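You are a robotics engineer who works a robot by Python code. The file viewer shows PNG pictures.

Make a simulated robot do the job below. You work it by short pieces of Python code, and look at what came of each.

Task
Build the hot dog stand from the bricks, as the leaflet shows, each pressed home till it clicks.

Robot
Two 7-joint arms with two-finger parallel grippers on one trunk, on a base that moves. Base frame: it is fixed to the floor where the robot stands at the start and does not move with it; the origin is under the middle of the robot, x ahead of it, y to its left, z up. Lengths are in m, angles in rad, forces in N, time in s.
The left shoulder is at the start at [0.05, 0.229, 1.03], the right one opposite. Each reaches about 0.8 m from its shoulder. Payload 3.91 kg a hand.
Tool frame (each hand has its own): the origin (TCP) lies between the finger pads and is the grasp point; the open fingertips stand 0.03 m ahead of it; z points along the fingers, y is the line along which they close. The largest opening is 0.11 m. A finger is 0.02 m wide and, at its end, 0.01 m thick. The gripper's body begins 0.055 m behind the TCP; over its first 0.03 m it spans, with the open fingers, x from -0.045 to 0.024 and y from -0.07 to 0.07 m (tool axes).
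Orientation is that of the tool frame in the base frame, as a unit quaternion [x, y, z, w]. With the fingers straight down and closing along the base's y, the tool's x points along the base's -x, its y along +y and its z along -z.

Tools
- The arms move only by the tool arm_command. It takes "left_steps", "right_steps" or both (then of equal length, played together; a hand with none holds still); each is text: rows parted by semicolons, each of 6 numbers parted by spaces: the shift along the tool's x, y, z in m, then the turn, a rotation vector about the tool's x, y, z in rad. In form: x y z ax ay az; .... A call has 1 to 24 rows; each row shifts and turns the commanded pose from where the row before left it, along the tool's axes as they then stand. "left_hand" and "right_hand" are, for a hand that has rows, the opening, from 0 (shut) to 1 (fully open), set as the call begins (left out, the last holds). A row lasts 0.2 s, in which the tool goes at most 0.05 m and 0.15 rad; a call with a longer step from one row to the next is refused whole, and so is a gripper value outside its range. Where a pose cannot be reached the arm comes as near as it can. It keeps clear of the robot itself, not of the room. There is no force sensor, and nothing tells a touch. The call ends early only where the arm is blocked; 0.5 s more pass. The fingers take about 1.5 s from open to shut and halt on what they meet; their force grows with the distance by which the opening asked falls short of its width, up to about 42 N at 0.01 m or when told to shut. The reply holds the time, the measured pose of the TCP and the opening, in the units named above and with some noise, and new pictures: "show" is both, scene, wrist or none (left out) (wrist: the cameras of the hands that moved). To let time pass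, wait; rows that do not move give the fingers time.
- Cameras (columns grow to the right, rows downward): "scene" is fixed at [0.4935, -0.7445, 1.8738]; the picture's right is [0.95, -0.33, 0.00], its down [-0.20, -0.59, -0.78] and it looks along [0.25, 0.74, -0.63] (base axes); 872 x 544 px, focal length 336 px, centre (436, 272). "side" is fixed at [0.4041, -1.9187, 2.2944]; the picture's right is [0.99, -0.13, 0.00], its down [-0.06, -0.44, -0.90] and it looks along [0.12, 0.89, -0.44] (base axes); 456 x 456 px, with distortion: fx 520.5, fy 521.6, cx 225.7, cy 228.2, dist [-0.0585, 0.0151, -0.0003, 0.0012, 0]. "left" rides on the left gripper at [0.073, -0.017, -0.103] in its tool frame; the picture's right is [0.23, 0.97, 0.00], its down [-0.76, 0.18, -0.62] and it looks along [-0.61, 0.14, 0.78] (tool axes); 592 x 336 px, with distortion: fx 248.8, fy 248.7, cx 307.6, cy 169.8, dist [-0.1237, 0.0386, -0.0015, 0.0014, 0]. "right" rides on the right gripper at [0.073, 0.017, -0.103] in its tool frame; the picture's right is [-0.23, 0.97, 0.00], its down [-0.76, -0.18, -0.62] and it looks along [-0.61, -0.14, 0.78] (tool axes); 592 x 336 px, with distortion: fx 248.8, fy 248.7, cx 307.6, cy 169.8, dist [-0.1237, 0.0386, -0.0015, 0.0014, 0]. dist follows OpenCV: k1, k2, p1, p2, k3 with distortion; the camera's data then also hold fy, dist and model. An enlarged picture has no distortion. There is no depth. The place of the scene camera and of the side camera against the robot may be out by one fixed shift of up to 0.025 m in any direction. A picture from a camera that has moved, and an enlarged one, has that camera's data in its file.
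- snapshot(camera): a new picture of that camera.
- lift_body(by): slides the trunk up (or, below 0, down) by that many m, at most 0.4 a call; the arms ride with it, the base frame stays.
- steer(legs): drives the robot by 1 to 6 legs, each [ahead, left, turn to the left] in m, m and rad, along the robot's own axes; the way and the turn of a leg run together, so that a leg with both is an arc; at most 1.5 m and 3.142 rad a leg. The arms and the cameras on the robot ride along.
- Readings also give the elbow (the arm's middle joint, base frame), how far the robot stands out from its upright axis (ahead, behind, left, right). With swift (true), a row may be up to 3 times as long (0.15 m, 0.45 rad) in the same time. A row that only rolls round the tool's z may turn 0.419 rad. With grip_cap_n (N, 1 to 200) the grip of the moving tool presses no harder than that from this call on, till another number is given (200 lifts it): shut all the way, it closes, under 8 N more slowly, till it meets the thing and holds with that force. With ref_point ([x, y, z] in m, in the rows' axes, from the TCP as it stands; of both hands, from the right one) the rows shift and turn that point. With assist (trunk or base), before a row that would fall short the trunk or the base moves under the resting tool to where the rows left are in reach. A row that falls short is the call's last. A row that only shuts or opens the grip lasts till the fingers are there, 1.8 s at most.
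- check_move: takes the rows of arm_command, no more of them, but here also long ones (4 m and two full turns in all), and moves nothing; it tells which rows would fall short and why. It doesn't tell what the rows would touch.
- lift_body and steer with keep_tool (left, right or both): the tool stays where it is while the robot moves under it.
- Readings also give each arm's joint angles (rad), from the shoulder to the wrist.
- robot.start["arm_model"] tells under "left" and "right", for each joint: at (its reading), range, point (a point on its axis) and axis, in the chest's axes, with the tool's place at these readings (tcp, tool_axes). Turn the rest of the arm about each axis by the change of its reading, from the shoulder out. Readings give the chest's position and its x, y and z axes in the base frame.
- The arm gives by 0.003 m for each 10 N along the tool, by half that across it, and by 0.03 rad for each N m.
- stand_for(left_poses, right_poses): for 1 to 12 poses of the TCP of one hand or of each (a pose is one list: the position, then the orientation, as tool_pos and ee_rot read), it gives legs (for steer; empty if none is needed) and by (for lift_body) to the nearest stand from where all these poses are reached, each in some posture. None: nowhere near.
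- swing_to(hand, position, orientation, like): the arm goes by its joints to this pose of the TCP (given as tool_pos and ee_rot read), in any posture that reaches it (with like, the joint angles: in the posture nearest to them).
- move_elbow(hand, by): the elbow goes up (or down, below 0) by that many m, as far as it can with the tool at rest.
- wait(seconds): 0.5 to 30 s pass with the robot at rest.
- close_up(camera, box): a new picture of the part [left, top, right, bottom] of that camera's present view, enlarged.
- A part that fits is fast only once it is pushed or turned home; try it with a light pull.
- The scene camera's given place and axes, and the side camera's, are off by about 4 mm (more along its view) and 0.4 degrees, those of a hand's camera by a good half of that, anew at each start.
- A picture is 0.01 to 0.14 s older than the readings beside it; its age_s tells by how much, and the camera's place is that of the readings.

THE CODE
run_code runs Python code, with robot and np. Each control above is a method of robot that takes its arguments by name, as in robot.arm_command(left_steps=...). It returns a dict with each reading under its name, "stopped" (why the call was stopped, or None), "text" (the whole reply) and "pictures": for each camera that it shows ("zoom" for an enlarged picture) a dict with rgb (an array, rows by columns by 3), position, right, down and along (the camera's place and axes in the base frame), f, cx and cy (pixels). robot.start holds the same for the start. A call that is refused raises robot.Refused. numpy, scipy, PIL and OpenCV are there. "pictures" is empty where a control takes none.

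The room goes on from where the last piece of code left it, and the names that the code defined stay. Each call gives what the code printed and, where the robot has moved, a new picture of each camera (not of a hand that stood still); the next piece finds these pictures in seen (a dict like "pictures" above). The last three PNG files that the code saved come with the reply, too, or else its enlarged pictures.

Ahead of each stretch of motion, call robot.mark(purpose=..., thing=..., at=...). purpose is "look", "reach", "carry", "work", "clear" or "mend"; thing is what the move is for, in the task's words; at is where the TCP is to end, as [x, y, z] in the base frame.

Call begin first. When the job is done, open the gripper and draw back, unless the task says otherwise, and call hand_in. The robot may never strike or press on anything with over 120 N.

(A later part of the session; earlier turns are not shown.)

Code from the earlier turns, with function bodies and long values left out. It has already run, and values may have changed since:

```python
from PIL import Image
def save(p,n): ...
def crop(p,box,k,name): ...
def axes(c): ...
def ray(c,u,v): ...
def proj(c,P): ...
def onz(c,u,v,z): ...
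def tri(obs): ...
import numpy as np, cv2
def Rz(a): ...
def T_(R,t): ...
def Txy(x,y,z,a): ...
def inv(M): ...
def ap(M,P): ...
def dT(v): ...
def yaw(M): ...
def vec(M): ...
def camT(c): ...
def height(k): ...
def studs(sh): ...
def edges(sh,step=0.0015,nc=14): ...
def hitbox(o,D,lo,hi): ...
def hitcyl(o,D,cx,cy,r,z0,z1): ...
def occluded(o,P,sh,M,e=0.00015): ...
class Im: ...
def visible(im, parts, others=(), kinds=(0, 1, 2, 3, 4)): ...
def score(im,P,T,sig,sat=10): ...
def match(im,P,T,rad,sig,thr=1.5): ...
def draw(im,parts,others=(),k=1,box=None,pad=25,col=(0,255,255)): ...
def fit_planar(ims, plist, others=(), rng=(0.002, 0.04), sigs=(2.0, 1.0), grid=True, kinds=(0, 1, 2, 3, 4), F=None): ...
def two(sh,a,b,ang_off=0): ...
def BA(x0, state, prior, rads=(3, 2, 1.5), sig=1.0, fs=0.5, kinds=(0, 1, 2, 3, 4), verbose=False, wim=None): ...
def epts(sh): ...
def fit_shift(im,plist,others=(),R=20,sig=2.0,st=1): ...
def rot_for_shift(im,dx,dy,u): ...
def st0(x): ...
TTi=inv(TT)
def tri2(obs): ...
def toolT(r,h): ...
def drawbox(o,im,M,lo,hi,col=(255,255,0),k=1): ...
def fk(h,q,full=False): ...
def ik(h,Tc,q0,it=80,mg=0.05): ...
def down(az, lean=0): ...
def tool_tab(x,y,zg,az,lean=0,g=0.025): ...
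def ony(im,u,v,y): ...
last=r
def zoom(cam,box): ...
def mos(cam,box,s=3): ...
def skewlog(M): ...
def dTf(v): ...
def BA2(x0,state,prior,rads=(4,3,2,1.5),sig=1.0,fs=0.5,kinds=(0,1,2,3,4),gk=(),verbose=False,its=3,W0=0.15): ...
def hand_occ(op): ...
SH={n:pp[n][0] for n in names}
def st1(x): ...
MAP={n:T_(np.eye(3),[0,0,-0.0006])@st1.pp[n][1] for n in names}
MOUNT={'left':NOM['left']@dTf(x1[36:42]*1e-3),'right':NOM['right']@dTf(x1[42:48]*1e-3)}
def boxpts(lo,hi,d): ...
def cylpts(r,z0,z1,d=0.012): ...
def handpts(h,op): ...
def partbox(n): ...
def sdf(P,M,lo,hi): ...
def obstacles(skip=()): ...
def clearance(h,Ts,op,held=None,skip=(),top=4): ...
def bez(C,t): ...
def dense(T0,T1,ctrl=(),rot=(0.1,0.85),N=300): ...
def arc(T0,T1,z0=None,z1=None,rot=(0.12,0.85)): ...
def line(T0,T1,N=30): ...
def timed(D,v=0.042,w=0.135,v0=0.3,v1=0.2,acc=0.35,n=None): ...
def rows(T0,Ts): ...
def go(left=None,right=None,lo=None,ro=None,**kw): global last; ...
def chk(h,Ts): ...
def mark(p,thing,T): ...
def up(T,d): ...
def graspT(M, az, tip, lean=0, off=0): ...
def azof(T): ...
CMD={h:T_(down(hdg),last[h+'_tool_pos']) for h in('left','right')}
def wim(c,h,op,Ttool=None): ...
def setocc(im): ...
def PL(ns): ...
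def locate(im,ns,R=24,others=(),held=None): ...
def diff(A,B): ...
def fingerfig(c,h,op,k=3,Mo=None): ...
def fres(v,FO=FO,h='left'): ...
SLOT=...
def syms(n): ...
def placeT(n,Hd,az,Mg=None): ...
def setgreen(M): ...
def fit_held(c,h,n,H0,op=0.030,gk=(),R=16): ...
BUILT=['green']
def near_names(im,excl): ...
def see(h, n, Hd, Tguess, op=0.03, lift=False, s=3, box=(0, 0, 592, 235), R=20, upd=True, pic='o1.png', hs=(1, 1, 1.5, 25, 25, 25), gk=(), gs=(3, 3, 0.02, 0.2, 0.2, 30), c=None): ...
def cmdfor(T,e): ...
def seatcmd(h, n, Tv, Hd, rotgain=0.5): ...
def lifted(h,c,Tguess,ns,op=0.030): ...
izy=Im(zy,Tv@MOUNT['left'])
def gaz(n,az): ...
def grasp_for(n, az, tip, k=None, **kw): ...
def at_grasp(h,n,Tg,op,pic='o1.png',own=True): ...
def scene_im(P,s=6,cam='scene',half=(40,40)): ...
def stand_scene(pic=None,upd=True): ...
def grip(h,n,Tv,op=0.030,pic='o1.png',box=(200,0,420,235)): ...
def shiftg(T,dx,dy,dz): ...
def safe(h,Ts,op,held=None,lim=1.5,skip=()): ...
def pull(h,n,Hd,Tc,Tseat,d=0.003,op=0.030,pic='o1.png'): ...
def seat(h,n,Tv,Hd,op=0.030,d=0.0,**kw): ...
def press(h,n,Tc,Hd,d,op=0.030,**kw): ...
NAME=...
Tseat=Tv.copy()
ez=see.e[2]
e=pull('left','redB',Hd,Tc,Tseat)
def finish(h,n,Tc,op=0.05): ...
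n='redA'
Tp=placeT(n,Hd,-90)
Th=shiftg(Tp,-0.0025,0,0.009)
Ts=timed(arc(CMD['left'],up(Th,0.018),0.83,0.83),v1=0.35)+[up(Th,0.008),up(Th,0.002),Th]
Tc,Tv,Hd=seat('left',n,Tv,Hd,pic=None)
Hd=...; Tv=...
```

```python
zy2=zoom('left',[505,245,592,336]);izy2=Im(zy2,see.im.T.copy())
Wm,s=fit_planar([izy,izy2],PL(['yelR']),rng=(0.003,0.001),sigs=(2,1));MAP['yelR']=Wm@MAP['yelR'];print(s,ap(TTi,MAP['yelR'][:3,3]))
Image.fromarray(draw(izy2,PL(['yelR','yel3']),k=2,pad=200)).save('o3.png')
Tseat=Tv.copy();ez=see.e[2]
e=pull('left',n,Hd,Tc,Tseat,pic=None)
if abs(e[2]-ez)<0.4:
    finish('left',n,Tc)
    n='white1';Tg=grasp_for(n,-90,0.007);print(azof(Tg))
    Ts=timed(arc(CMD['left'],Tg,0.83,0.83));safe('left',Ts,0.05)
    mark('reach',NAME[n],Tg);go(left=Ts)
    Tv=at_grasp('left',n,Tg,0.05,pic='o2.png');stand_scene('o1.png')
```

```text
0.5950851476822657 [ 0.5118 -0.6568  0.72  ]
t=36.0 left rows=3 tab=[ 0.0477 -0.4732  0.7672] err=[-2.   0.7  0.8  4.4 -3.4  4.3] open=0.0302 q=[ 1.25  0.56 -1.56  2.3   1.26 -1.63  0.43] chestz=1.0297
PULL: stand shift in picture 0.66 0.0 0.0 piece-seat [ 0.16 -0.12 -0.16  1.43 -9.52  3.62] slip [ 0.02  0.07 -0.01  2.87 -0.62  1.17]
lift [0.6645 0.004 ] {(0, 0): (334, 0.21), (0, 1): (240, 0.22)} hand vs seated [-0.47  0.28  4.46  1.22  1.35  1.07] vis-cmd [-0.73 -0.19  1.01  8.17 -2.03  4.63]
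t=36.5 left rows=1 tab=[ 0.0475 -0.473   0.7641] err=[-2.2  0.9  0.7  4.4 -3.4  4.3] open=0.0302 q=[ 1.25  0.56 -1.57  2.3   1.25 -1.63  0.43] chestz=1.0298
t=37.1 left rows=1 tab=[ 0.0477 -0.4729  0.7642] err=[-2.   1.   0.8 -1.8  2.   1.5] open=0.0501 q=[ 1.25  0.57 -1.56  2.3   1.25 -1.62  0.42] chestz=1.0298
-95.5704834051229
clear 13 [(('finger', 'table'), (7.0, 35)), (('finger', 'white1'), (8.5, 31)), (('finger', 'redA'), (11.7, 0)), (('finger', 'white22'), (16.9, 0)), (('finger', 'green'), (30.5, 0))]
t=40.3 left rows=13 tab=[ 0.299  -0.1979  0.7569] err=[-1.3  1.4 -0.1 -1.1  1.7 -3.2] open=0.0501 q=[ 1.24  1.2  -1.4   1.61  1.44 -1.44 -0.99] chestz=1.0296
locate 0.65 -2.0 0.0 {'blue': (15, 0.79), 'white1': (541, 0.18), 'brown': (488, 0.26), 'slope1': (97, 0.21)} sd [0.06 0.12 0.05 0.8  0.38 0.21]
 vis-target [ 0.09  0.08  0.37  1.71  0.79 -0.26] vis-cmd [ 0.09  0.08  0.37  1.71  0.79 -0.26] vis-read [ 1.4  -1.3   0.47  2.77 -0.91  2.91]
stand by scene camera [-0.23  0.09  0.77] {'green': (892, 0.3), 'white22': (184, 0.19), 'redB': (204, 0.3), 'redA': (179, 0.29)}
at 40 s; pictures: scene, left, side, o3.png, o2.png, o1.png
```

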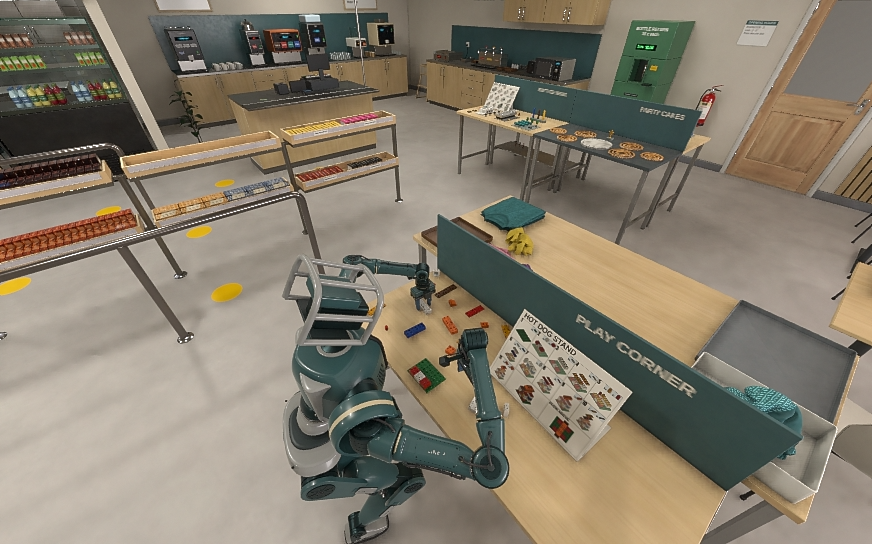

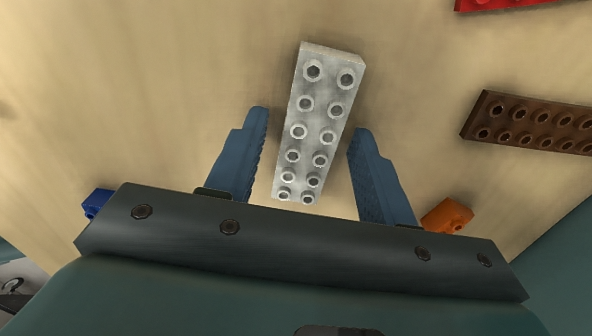

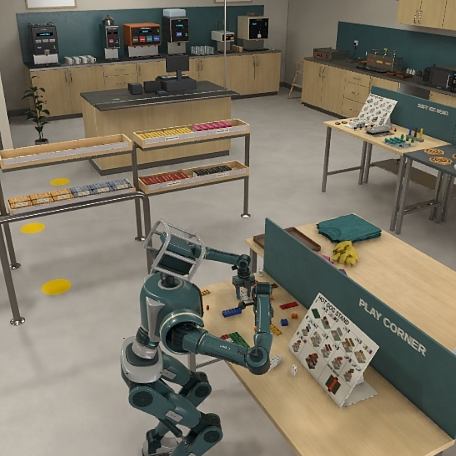

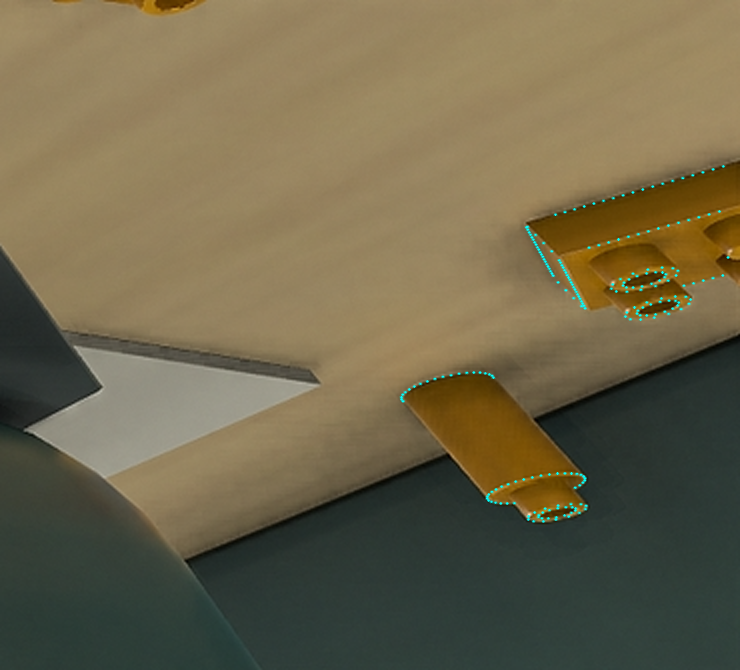

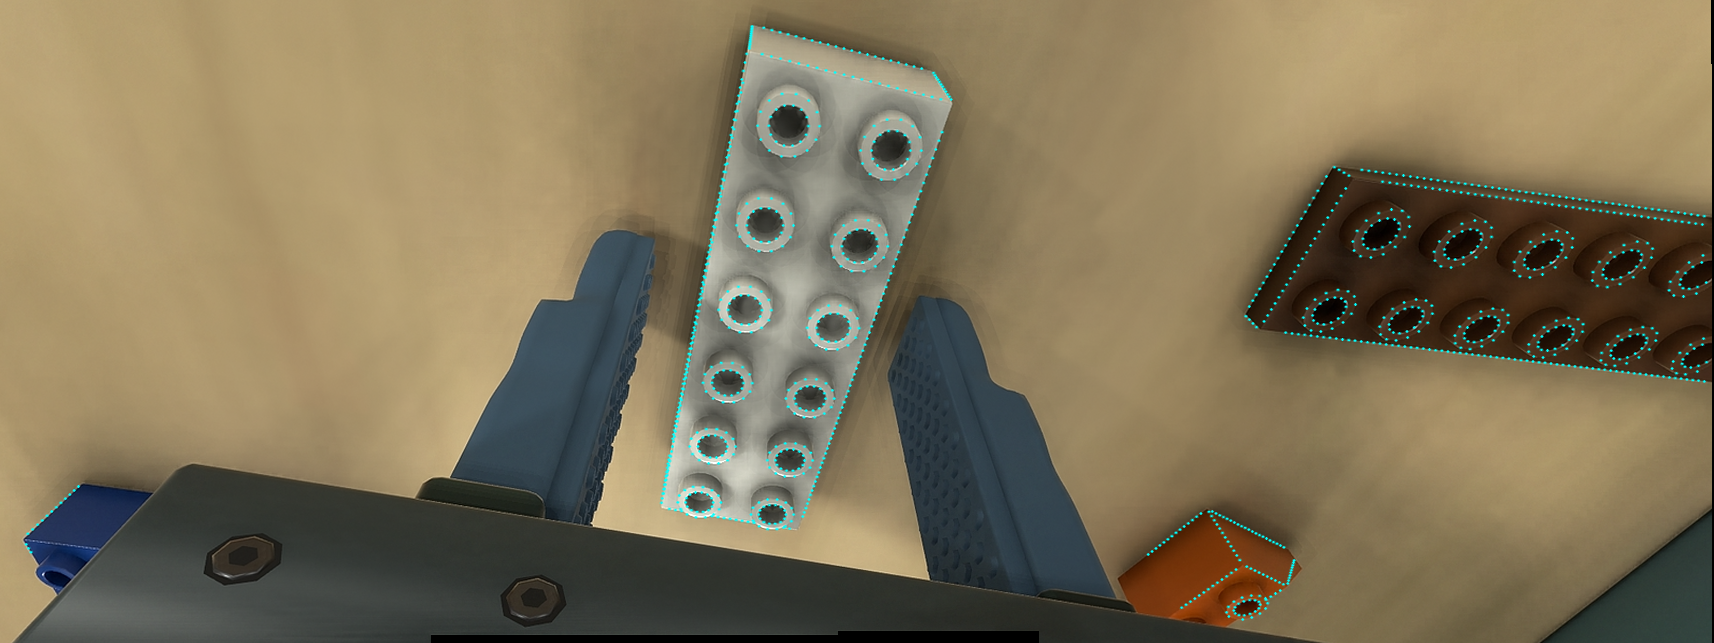

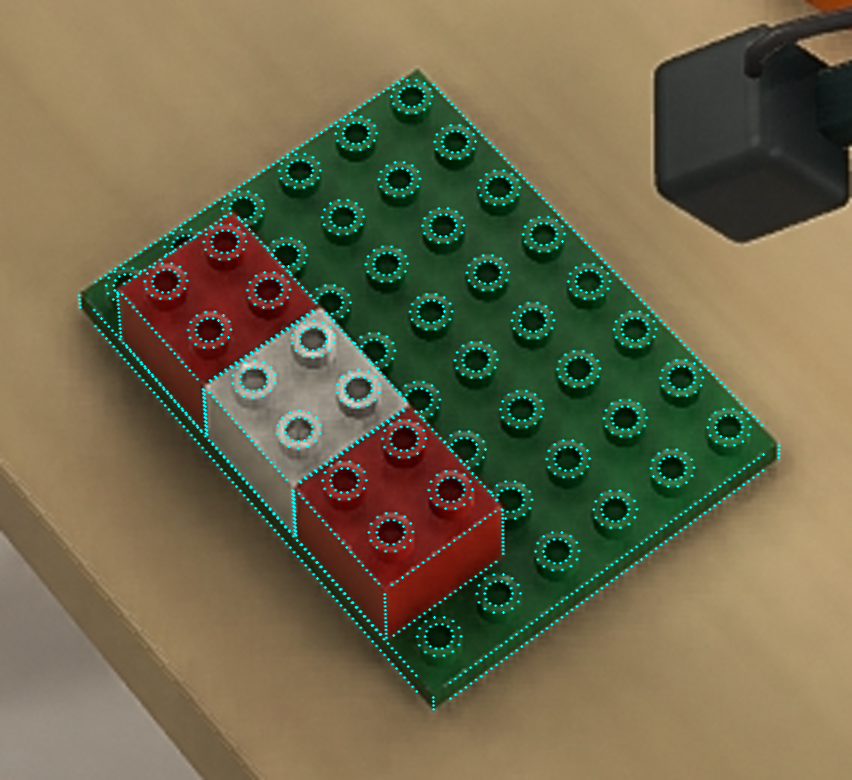

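```python
SLOT['white1'],SLOT['white2']=SLOT['white2'],SLOT['white1']
Hd=grip('left',n,Tv,pic=None)
Tp=placeT(n,Hd,-90);Th=shiftg(Tp,0,0,0.009)
Ts=timed(arc(CMD['left'],Th,0.84,0.84))
safe('left',Ts,0.03,(n,Hd))
mark('carry',NAME[n],Tp)
go(left=Ts)
Tv,Hd=see('left',n,Hd,Th,pic='o1.png',hs=(0.3,0.3,0.3,6,6,6))
assert np.abs(see.e[:2]).max()<4 and 7<see.e[2]<11
Tc,Tv,Hd=seat('left',n,Tv,Hd,pic=None)
if see.e[2]<3.7 and np.abs(see.e[:2]).max()<0.6:
    Tv,Hd=press('left',n,Tc,Hd,0.010,pic='o2.png')
```

```text
t=41.1 left rows=1 tab=[ 0.299  -0.1979  0.757 ] err=[-1.3  1.4  0.  -1.1  1.7 -3.2] open=0.0303 q=[ 1.24  1.2  -1.4   1.61  1.44 -1.44 -0.99] chestz=1.0296
held white1 0.67 -2.0 0.0 {(0, 0): (440, 0.2)} pos [-0.17 -0.19 37.47] zaxis [    1.8    -0.  -1000. ] xaxis [-1000.      0.2    -1.8] sd [0.06 0.05 0.09 2.54 1.6  0.91]
 vs before grip [ 0.02 -0.14 -0.1  -0.9  -0.13 -0.07]
clear 13 [(('held', 'green'), (4.7, 35)), (('finger', 'green'), (12.2, 35)), (('held', 'table'), (15.4, 35)), (('finger', 'white22'), (22.8, 35)), (('finger', 'table'), (22.9, 35))]
t=44.1 left rows=13 tab=[ 0.1142 -0.505   0.7727] err=[ 0.1  0.4 -0.2  1.  -0.5 -2. ] open=0.0303 q=[ 1.3   0.51 -1.51  2.04  1.32 -1.62  0.22] chestz=1.0308
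see 0.66 -4.0 -4.0 0.71 0.0 1.0 {'green': (447, 0.3), 'white22': (214, 0.28), 'redB': (203, 0.23), 'redA': (233, 0.26), 'white1': (440, 0.18), 'yel2': (526, 0.24), 'orange22': (248, 0.33), 'blue22': (37, 0.45)}
 stand moved [-0.09 -0.25  0.    0.    0.03  0.65] sd [0.11 0.09 0.02 0.2  0.2  0.71] | vis-cmd [ 0.41 -0.53  0.27  4.06 -2.61  0.87] vis-read [ 0.34 -0.96  0.45  3.03 -2.07  2.91]
 slip in hand [ 0.01  0.01  0.08 -0.38  0.64  0.64] | PIECE-SEAT (table axes) [ 0.77 -0.49  9.35  4.66 -2.21  0.86]
t=45.1 left rows=4 tab=[ 0.113  -0.5046  0.7661] err=[-0.3  0.3  2.6  1.7 -2.8 -1.6] open=0.0303 q=[ 1.28  0.51 -1.52  2.04  1.3  -1.61  0.22] chestz=1.0309
see 0.64 0.0 -2.0 0.71 0.0 0.0 {'green': (437, 0.27), 'white22': (213, 0.26), 'redB': (196, 0.21), 'redA': (228, 0.24), 'white1': (449, 0.19), 'yel2': (499, 0.24), 'orange22': (252, 0.32)}
 stand moved [-0.36 -0.26  0.    0.    0.03  1.01] sd [0.12 0.09 0.02 0.2  0.2  0.75] | vis-cmd [ 0.03 -0.22  3.67  4.97 -4.24  1.04] vis-read [ 0.37 -0.49  1.09  3.22 -1.44  2.64]
 slip in hand [-0.01  0.01  0.01  0.47  0.13  0.03] | PIECE-SEAT (table axes) [-0.03 -0.04  3.4   3.36 -3.21 -0.4 ]
t=45.9 left rows=3 tab=[ 0.113  -0.5053  0.7665] err=[ -0.4  -0.5  13.    2.  -10.   -1.6] open=0.0303 q=[ 1.28  0.51 -1.52  2.04  1.3  -1.61  0.22] chestz=1.0313
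see 0.59 4.0 -4.0 0.71 0.0 0.0 {'green': (427, 0.27), 'white22': (215, 0.25), 'redB': (187, 0.21), 'redA': (233, 0.26), 'white1': (463, 0.17), 'yel2': (502, 0.27), 'orange22': (250, 0.32)}
 stand moved [ 0.03  0.    0.    0.    0.03 -0.05] sd [0.12 0.09 0.02 0.2  0.2  0.76] | vis-cmd [-0.09 -0.25 12.98  4.81 -7.91  0.84] vis-read [0.3  0.2  0.   2.84 2.09 2.46]
 slip in hand [-0.    0.    0.01  0.25  0.11  0.01] | PIECE-SEAT (table axes) [-0.02 -0.05  2.72  3.32 -7.13 -0.53]
at 46 s; pictures: scene, left, side, o1.png, o2.png
```

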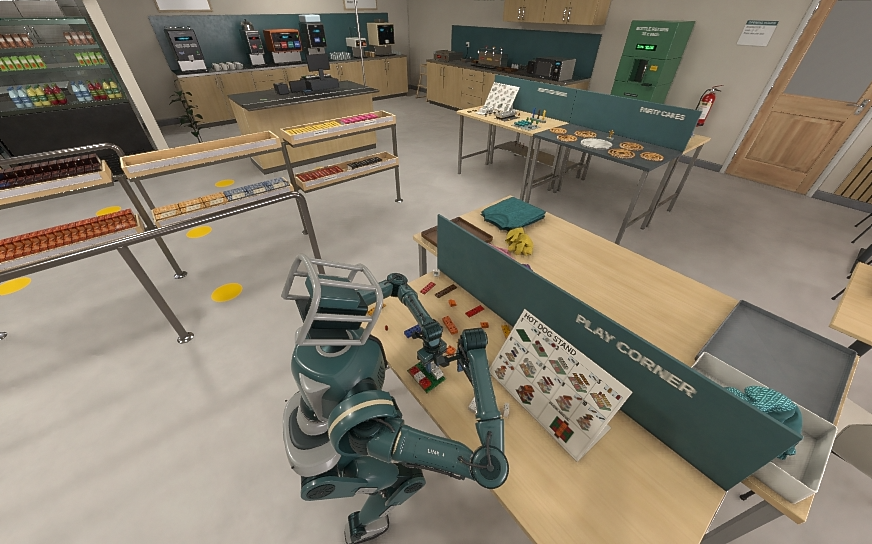

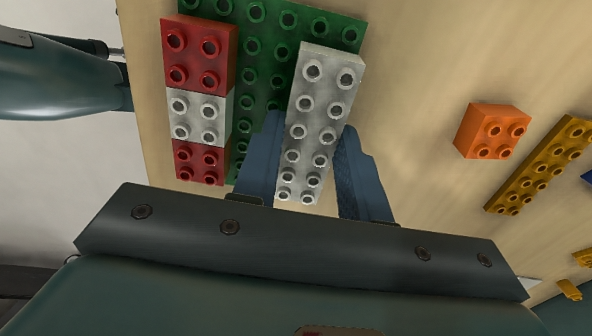

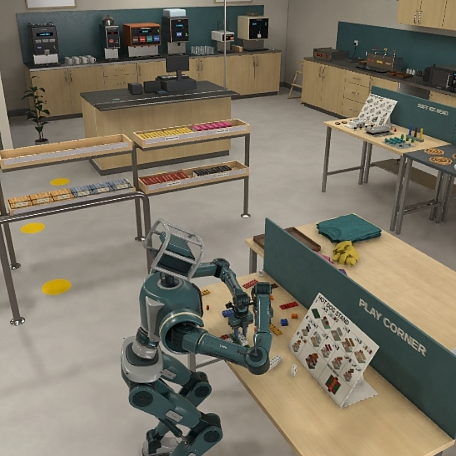

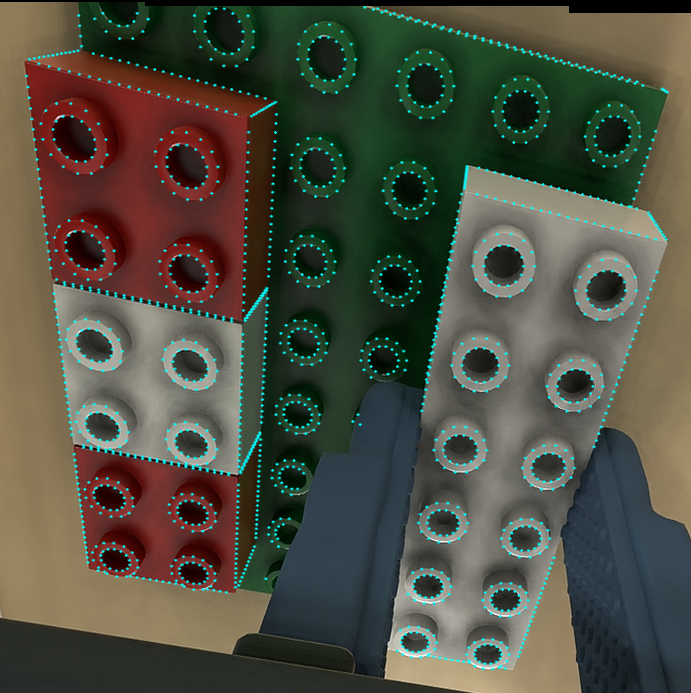

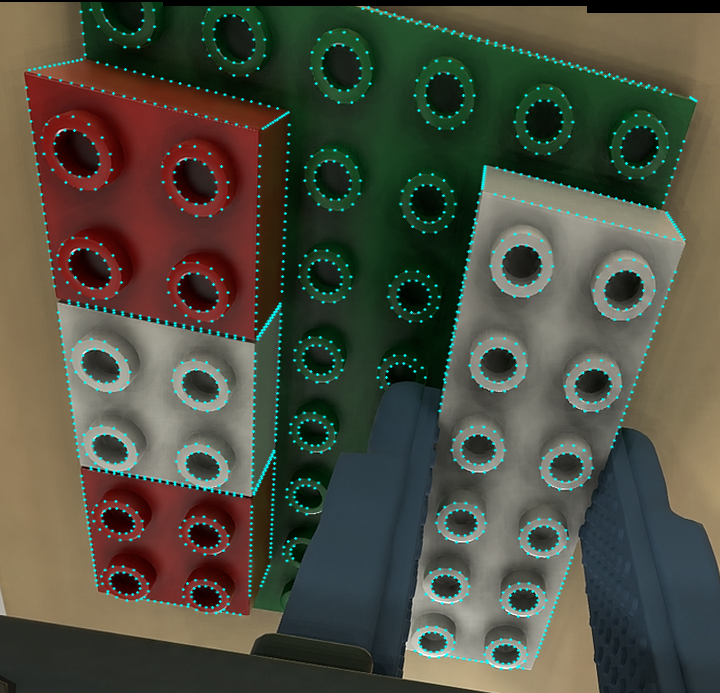

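```python
Tv,Hd=press('left',n,Tc,Hd,0.014,pic='o2.png')
```

```text
t=46.6 left rows=2 tab=[ 0.1122 -0.5037  0.763 ] err=[-1.2  1.2 13.5 -4.3 -4.6  0. ] open=0.0303 q=[ 1.27  0.51 -1.52  2.04  1.29 -1.6   0.22] chestz=1.0311
see 0.64 -2.0 2.0 0.71 0.0 0.0 {'green': (430, 0.32), 'white22': (214, 0.25), 'redB': (186, 0.22), 'redA': (234, 0.28), 'white1': (458, 0.17), 'yel2': (488, 0.26), 'orange22': (253, 0.34)}
 stand moved [ 0.06  0.02  0.   -0.    0.03  0.08] sd [0.12 0.09 0.02 0.2  0.2  0.75] | vis-cmd [ 0.05 -0.15 14.23 -0.64 -5.1   0.46] vis-read [ 1.22 -1.35  0.75  3.66 -0.46  0.43]
 slip in hand [-0.01  0.    0.   -0.23  2.04  0.06] | PIECE-SEAT (table axes) [-0.   -0.08 -0.02 -0.1  -4.07 -0.93]
at 47 s; pictures: scene, side, o2.png
```

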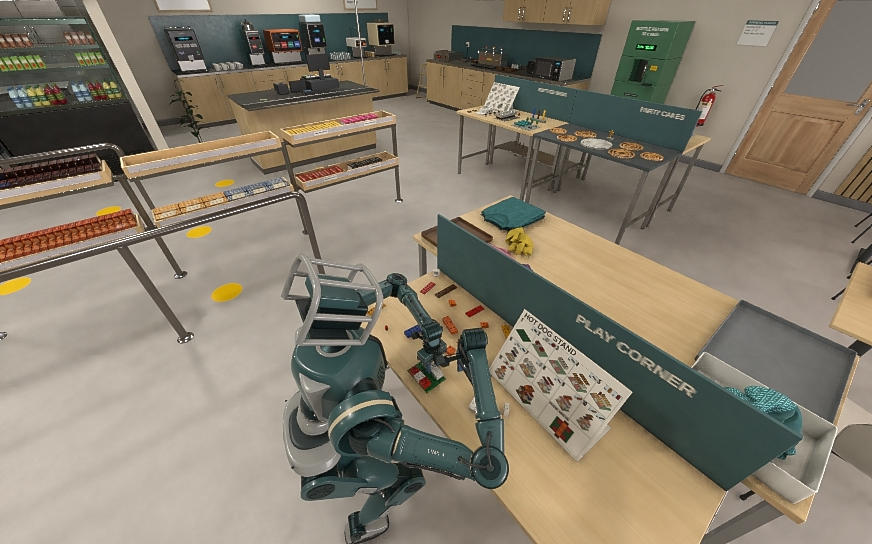

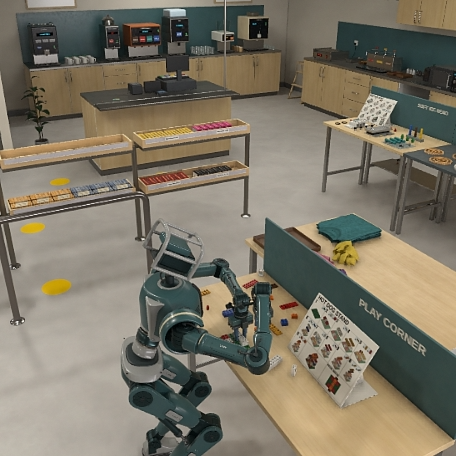

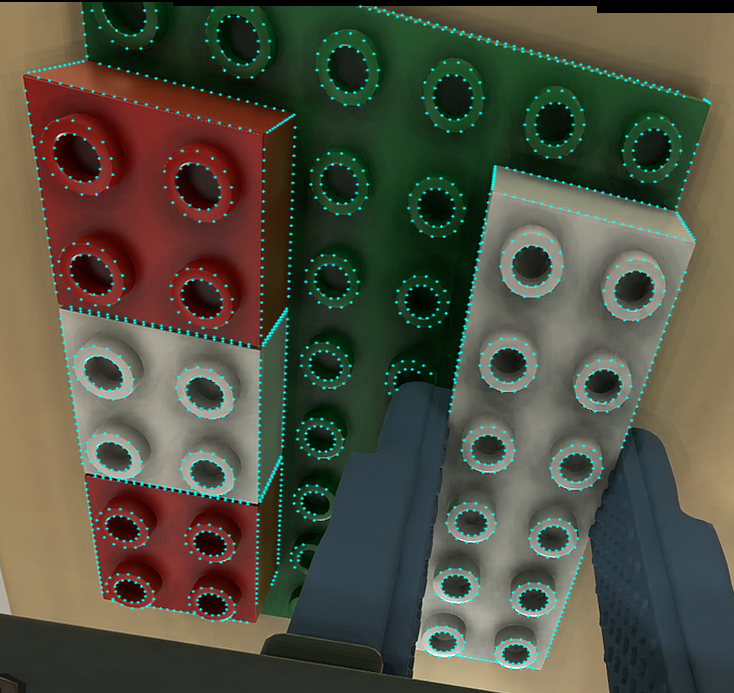

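```python
def pull(h,n,Hd,Tc,Tseat,d=0.003,op=0.030,pic=None):
    z0=CMD[h][2,3]-Tc[2,3]
    go(**{h:[up(Tc,z0*0.5),up(Tc,-0.001),up(Tc,d*0.6),up(Tc,d)] if z0<-0.011 else [up(Tc,-0.003),up(Tc,0.001),up(Tc,d)]})
    c=mos(h,(0,0,592,235),3);im=wim(c,h,op,Tseat);Hc=inv(MOUNT[h])@Hd;T0=im.T.copy()
    v,dx,dy=fit_shift(im,PL(BUILT),[(SH[n],T0@Hc)],R=12,sig=2.0,st=2)
    x,cov=BA2(np.zeros(12),lambda x:[(im,T0,[(SH[b],MAP['green']@dTf(x[:6]*1e-3)@SLOT[b]) for b in BUILT]+[(SH[n],T0@Hc@dTf(x[6:]*1e-3))],[])],lambda x:x/np.array([2,2,2,20,20,20,1,1,1,20,20,20]),rads=(6,4,3,2,1.5))
    g=MAP['green']@dTf(x[:6]*1e-3);e=diff(T0@Hc@dTf(x[6:]*1e-3),g@SLOT[n])
    print('PULL: stand shift in picture',round(v,2),dx,dy,'piece-seat',e,'slip',np.round(x[6:],2))
    if pic: Image.fromarray(draw(im,[(SH[b],g@SLOT[b]) for b in BUILT]+[(SH[n],T0@Hc@dTf(x[6:]*1e-3))])).save(pic)
    ns=near_names(im,BUILT+[n]);pull.rise=None
    if ns: pull.rise=(lifted(h,c,Tseat,ns,op)[2,3]-Tseat[2,3])*1e3
    pull.ok=abs(dx)<=4 and abs(dy)<=4 and abs(e[2])<0.7 and abs(x[8])<0.4
    return e
Tseat=Tv.copy()
e=pull('left',n,Hd,Tc,Tseat)
if pull.ok and pull.rise>1.5:
    finish('left',n,Tc)
    n='yel1';Tg=grasp_for(n,0,0.0012);print(azof(Tg))
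    Ts=timed(arc(CMD['left'],Tg,0.83,0.83),v1=0.1);safe('left',Ts,0.05,lim=1.0)
    mark('reach',NAME[n],Tg);go(left=Ts)
    Tv=at_grasp('left',n,Tg,0.05,pic='o2.png');stand_scene('o1.png')
```

```text
t=47.7 left rows=4 tab=[ 0.1115 -0.5031  0.7669] err=[-1.8  1.8  0.4 -2.2 -0.7 -1.6] open=0.0303 q=[ 1.28  0.51 -1.52  2.05  1.3  -1.6   0.22] chestz=1.0306
PULL: stand shift in picture 0.67 0.0 0.0 piece-seat [-0.01 -0.1  -0.03 -1.71 -4.44 -0.47] slip [-0.    0.    0.   -0.07 -0.01 -0.01]
lift [0.6705 0.003 ] {(0, 0): (500, 0.24), (0, 1): (250, 0.22)} hand vs seated [-0.32  0.21  3.61  1.73  4.71  0.79] vis-cmd [-0.27  0.06  0.84  1.09 -0.39  1.25]
t=48.2 left rows=1 tab=[ 0.1126 -0.5047  0.7637] err=[-0.8  0.2  0.2 -1.  -2.3 -1.6] open=0.0303 q=[ 1.27  0.51 -1.52  2.04  1.3  -1.6   0.22] chestz=1.0307
t=49.0 left rows=1 tab=[ 0.1126 -0.5047  0.7639] err=[-0.8  0.2  0.4 -1.  -2.3 -1.6] open=0.0505 q=[ 1.27  0.51 -1.52  2.04  1.3  -1.6   0.22] chestz=1.0307
8.33418653936912
clear 18 [(('finger', 'table'), (1.2, 50)), (('finger', 'yel1'), (9.0, 47)), (('finger', 'white1'), (12.7, 0)), (('finger', 'redA'), (15.8, 0)), (('finger', 'white22'), (15.8, 0))]
t=53.0 left rows=18 tab=[ 0.1169 -0.0639  0.7506] err=[-1.3  0.5 -0.6 -0.4 -4.   0.4] open=0.0505 q=[ 1.16  1.91 -1.59  2.1   1.48 -1.15  0.61] chestz=1.0309
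locate 0.65 0.0 -2.0 {'yel1': (585, 0.23)} sd [0.46 0.33 0.12 2.18 2.89 2.16]
 vis-target [ 0.7   0.1  -0.17 -0.92  0.4   0.86] vis-cmd [ 0.7   0.1  -0.17 -0.92  0.4   0.86] vis-read [ 2.03 -0.41  0.43 -0.52  4.38  0.45]
stand by scene camera [-0.25  0.24 -1.55] {'green': (612, 0.29), 'white22': (184, 0.19), 'redB': (202, 0.28), 'redA': (180, 0.31), 'white1': (452, 0.23)}
at 53 s; pictures: scene, left, side, o2.png, o1.png
```

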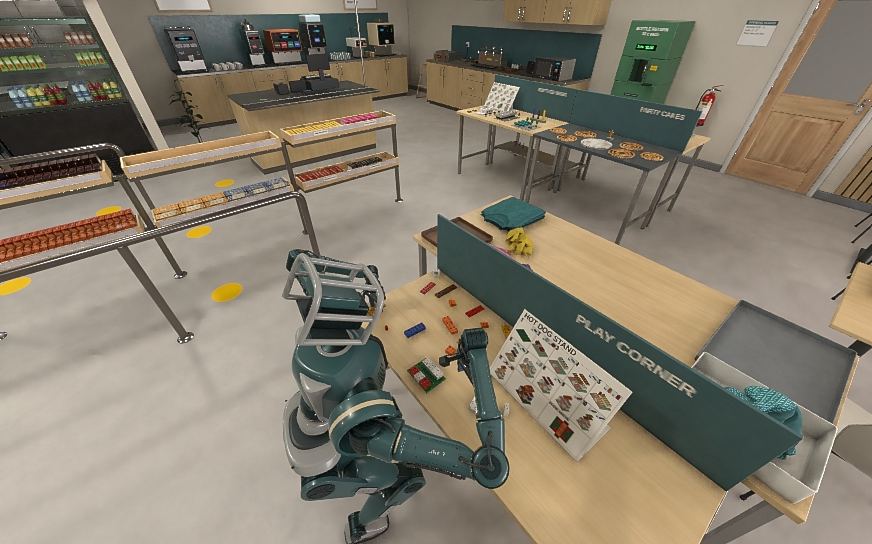

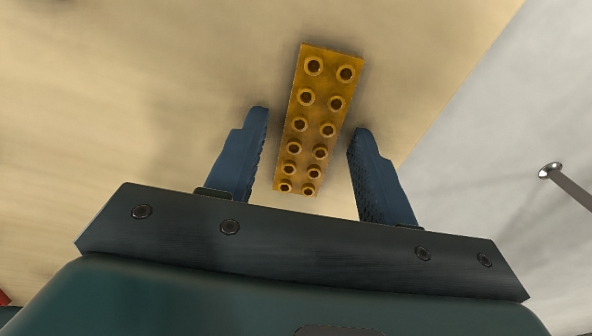

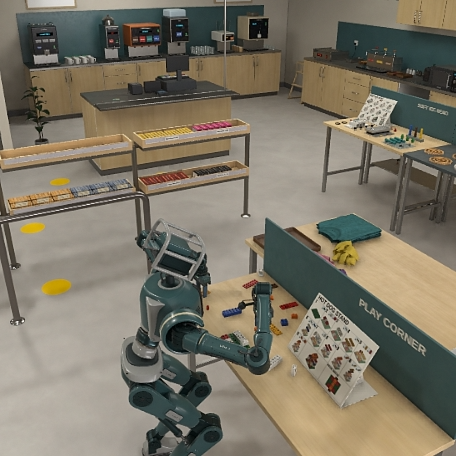

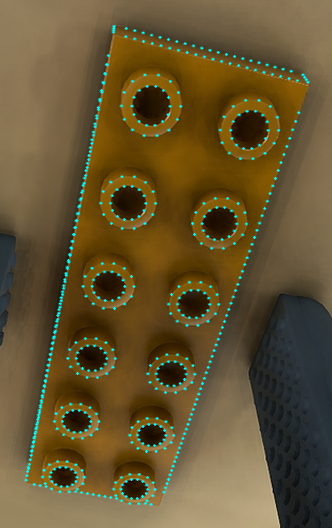

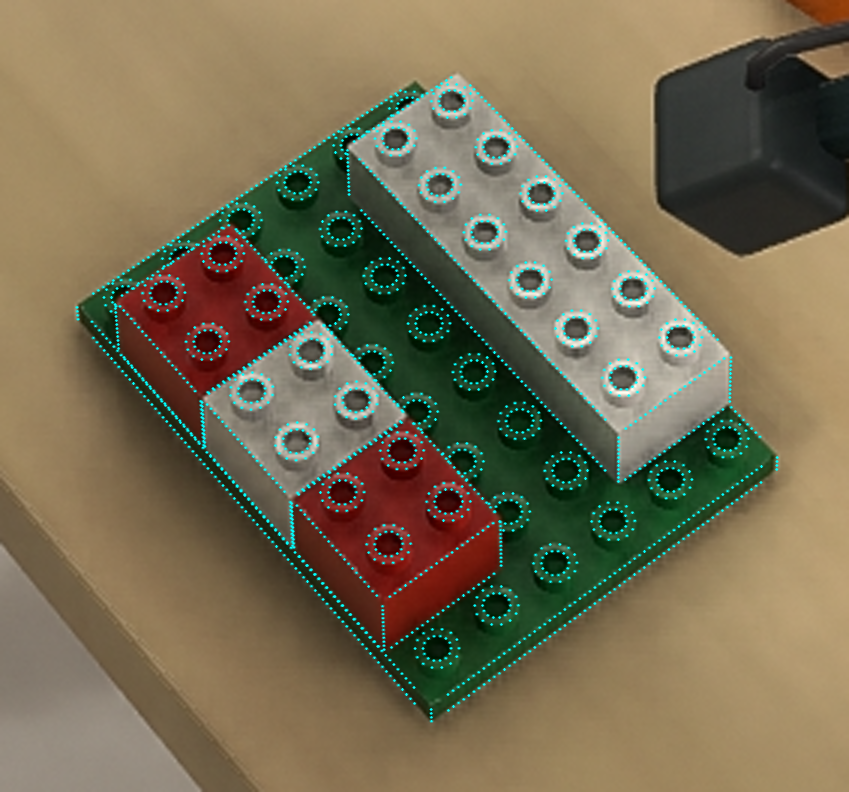

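```python
Hd=grip('left',n,Tv,pic='o3.png')
assert last['left_opening']>0.028
Tp=placeT(n,Hd,-90);Th=shiftg(Tp,0,0,0.009)
Ts=timed(arc(CMD['left'],Th,0.83,0.84))
safe('left',Ts,0.03,(n,Hd))
mark('carry',NAME[n],Tp)
go(left=Ts)
Tv,Hd=see('left',n,Hd,Th,pic='o1.png',hs=(0.5,0.5,0.5,8,8,8))
assert np.abs(see.e[:2]).max()<3 and 7<see.e[2]<11 and np.abs(see.e[3:]).max()<25
Tc,Tv,Hd=seat('left',n,Tv,Hd,pic=None)
if see.e[2]<3.9 and np.abs(see.e[:2]).max()<0.6:
    Tv,Hd=press('left',n,Tc,Hd,0.0145,pic='o2.png')
```

```text
t=53.8 left rows=1 tab=[ 0.1173 -0.0632  0.752 ] err=[-1.   1.2  0.8 -0.4 -4.   0.4] open=0.0307 q=[ 1.16  1.91 -1.59  2.1   1.48 -1.15  0.61] chestz=1.0309
held yel1 0.68 -2.0 -4.0 {(0, 0): (475, 0.24)} pos [ 0.69 -0.17 32.02] zaxis [    0.1    -2.3 -1000. ] xaxis [-1000.     -0.7    -0.1] sd [0.08 0.05 0.13 4.28 2.2  0.9 ]
 vs before grip [-0.   -0.2  -0.99  1.48  0.47  0.19]
clear 17 [(('held', 'white1'), (4.7, 47)), (('finger', 'white1'), (6.7, 47)), (('held', 'green'), (23.9, 47)), (('finger', 'white22'), (24.1, 47)), (('finger', 'redB'), (24.7, 47))]
t=57.8 left rows=17 tab=[ 0.1123 -0.5054  0.7861] err=[-1.6  0.2 -0.5  1.6 -1.2 -5.8] open=0.0307 q=[ 1.31  0.5  -1.48  2.05  1.35 -1.65  0.22] chestz=1.0304
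see 0.67 0.0 -2.0 0.7 0.0 0.0 {'green': (409, 0.3), 'white22': (223, 0.28), 'redB': (212, 0.22), 'redA': (241, 0.27), 'white1': (113, 0.21), 'yel1': (468, 0.21), 'yel2': (555, 0.24), 'orange22': (252, 0.31), 'blue22': (60, 0.45)}
 stand moved [-0.06 -0.35  0.    0.01  0.02  0.83] sd [0.11 0.09 0.02 0.2  0.2  0.69] | vis-cmd [-0.17 -0.64 -0.02  5.47  0.49 -1.9 ] vis-read [ 1.42 -0.86  0.49  3.88  1.65  3.94]
 slip in hand [ 0.08  0.05 -0.01  0.51 -1.01 -0.49] | PIECE-SEAT (table axes) [ 0.21 -0.63  8.97  4.44 -0.02 -3.21]
t=58.7 left rows=4 tab=[ 0.1125 -0.504   0.7809] err=[-1.2  0.9  3.3  1.  -0.7 -4.6] open=0.0307 q=[ 1.29  0.51 -1.48  2.05  1.34 -1.64  0.22] chestz=1.0306
see 0.66 0.0 0.0 0.69 0.0 0.0 {'green': (402, 0.35), 'white22': (216, 0.25), 'redB': (205, 0.23), 'redA': (237, 0.28), 'white1': (92, 0.18), 'yel1': (432, 0.19), 'yel2': (545, 0.23), 'orange22': (254, 0.3), 'blue22': (48, 0.46)}
 stand moved [-0.62 -0.07  0.    0.    0.03 -1.26] sd [0.11 0.09 0.02 0.2  0.2  0.7 ] | vis-cmd [-0.34 -0.23  3.35  6.16 -0.99 -2.72] vis-read [ 0.85 -1.17  0.1   5.13 -0.29  1.93]
 slip in hand [-0.01 -0.03  0.04 -1.37  0.52  0.47] | PIECE-SEAT (table axes) [-0.07 -0.13  3.41  3.4  -0.12 -0.7 ]
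t=59.9 left rows=5 tab=[ 0.1115 -0.5041  0.7769] err=[-2.2  0.9 13.8  0.1 -6.3 -4.6] open=0.0308 q=[ 1.28  0.51 -1.49  2.05  1.32 -1.63  0.22] chestz=1.0308
see 0.61 -2.0 2.0 0.68 0.0 1.0 {'green': (430, 0.3), 'white22': (217, 0.26), 'redB': (205, 0.22), 'redA': (234, 0.28), 'white1': (83, 0.19), 'yel1': (419, 0.19), 'yel2': (545, 0.25), 'orange22': (247, 0.34), 'blue22': (40, 0.5)}
 stand moved [ 0.04  0.02  0.    0.    0.03 -0.12] sd [0.11 0.09 0.02 0.2  0.2  0.7 ] | vis-cmd [-0.45 -0.3  13.52  2.86 -6.65 -3.83] vis-read [ 1.72 -1.17 -0.23  2.77 -0.36  0.81]
 slip in hand [-0.07  0.01  0.74 -1.53 -2.45  0.65] | PIECE-SEAT (table axes) [-0.01 -0.2  -0.19 -2.38 -4.27 -1.06]
at 60 s; pictures: scene, left, side, o3.png, o1.png, o2.png
```

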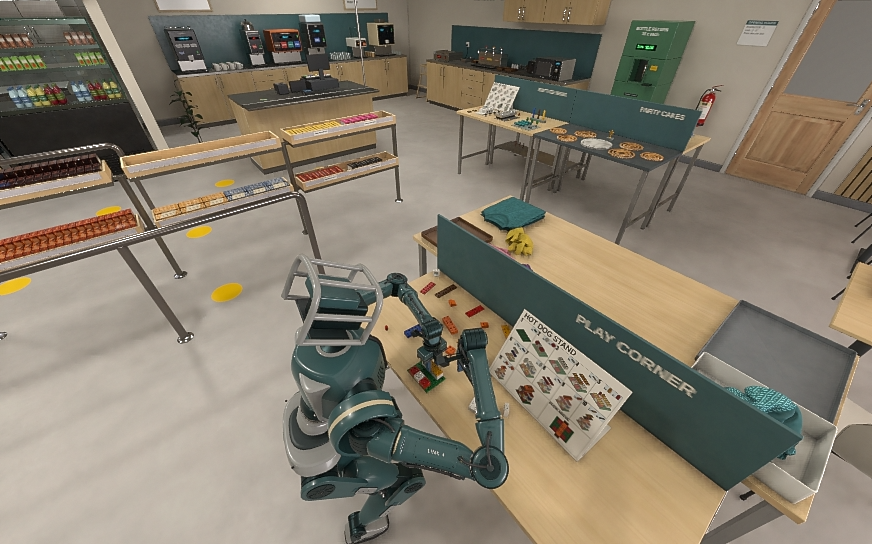

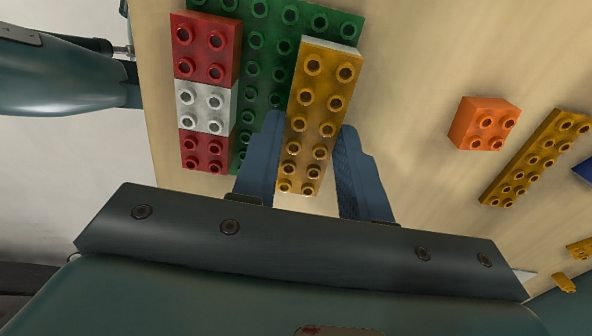

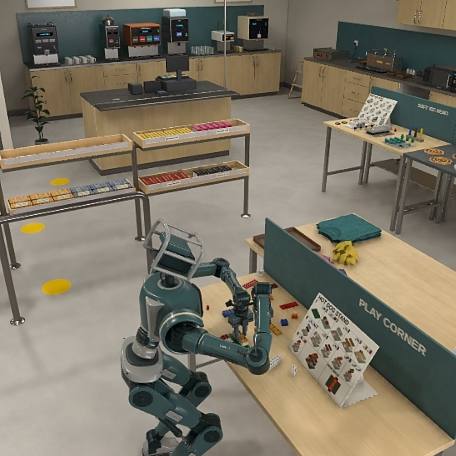

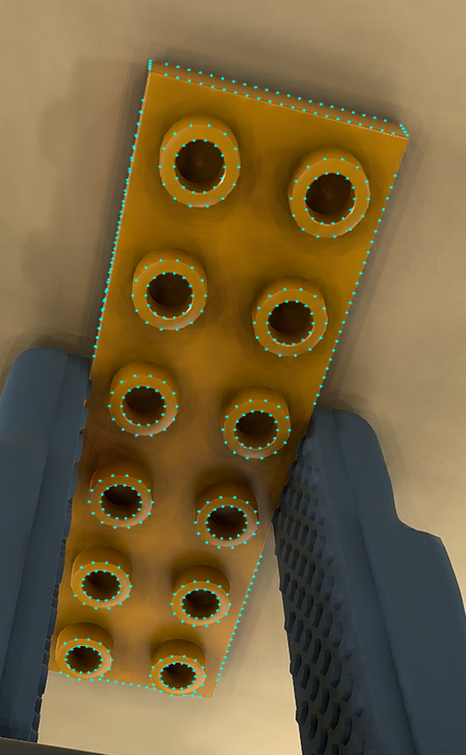

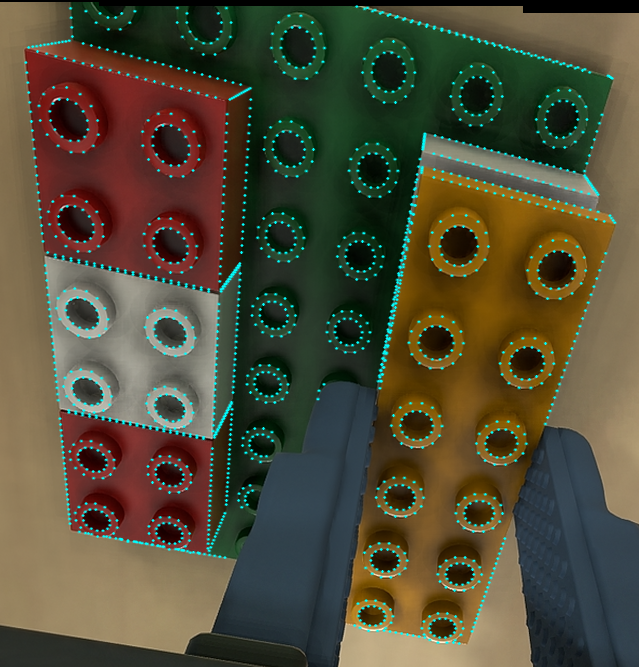

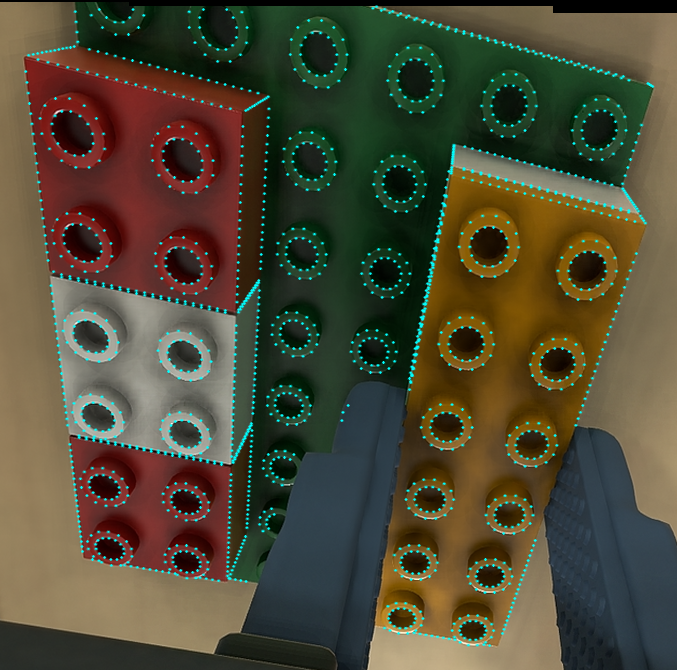

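```python
Tseat=Tv.copy();Tc=up(Tc,-0.0008)
e=pull('left',n,Hd,Tc,Tseat)
if pull.ok and pull.rise>1.5:
    finish('left',n,Tc)
    n='yel2';Tg=grasp_for(n,-90,0.0010);print(azof(Tg))
    Ts=timed(arc(CMD['left'],Tg,0.83,0.82),v1=0.1);safe('left',Ts,0.05,lim=0.9)
    mark('reach',NAME[n],Tg);go(left=Ts)
    Tv=at_grasp('left',n,Tg,0.05,pic='o2.png');stand_scene('o1.png')
    save(mos('left',[330,120,592,336],3),'o3.png')
```

```text
t=61.1 left rows=4 tab=[ 0.1127 -0.5044  0.78  ] err=[-1.   0.6  0.2  2.7  0.4 -4.7] open=0.0307 q=[ 1.31  0.51 -1.5   2.05  1.34 -1.63  0.23] chestz=1.0287
PULL: stand shift in picture 0.68 0.0 0.0 piece-seat [-0.06 -0.15 -0.14 -3.76 -2.53 -0.68] slip [-0.04 -0.02  0.11 -2.27  0.49 -0.03]
lift [0.6532 0.003 ] {(0, 0): (548, 0.21), (0, 1): (250, 0.21), (0, 2): (35, 0.45)} hand vs seated [-0.11  0.21  4.21  3.35  6.61  1.29] vis-cmd [-0.56 -0.09  1.03  6.2  -0.04 -2.56]
t=61.6 left rows=1 tab=[ 0.1121 -0.5047  0.7777] err=[-1.6  0.2  0.9  3.8 -1.2 -4.7] open=0.0307 q=[ 1.3   0.51 -1.5   2.05  1.33 -1.62  0.22] chestz=1.0288
t=62.6 left rows=1 tab=[ 0.1121 -0.5048  0.7778] err=[-1.6  0.1  1.   3.8 -1.2 -4.7] open=0.0498 q=[ 1.3   0.51 -1.5   2.05  1.33 -1.62  0.22] chestz=1.0288
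-88.12357049199545
clear 9 [(('finger', 'table'), (1.0, 23)), (('finger', 'blue22'), (6.4, 23)), (('finger', 'yel2'), (9.0, 20)), (('finger', 'orange22'), (12.3, 23)), (('finger', 'yel1'), (17.2, 0))]
t=64.8 left rows=9 tab=[ 0.3006 -0.5027  0.7518] err=[-1.8  0.3  0.8  0.4  2.8 -9.9] open=0.0498 q=[ 1.32  0.42 -1.46  1.32  1.35 -1.52 -0.39] chestz=1.0327
locate 0.6 2.0 -2.0 {'yel2': (575, 0.29), 'orange22': (234, 0.22), 'blue22': (235, 0.41), 'slope2': (116, 0.41), 'yel3': (208, 0.3)} sd [0.06 0.09 0.04 0.66 0.37 0.24]
 vis-target [-0.24  0.05  0.59  2.39  2.87 -5.94] vis-cmd [-0.24  0.05  0.59  2.39  2.87 -5.94] vis-read [ 1.57 -0.21 -0.21  1.95  0.06  3.98]
stand by scene camera [-0.01  0.76  0.33] {'green': (604, 0.28), 'white22': (182, 0.2), 'redB': (204, 0.27), 'redA': (184, 0.31), 'white1': (204, 0.3), 'yel1': (416, 0.44)}
at 65 s; pictures: scene, left, side, o2.png, o1.png, o3.png
```

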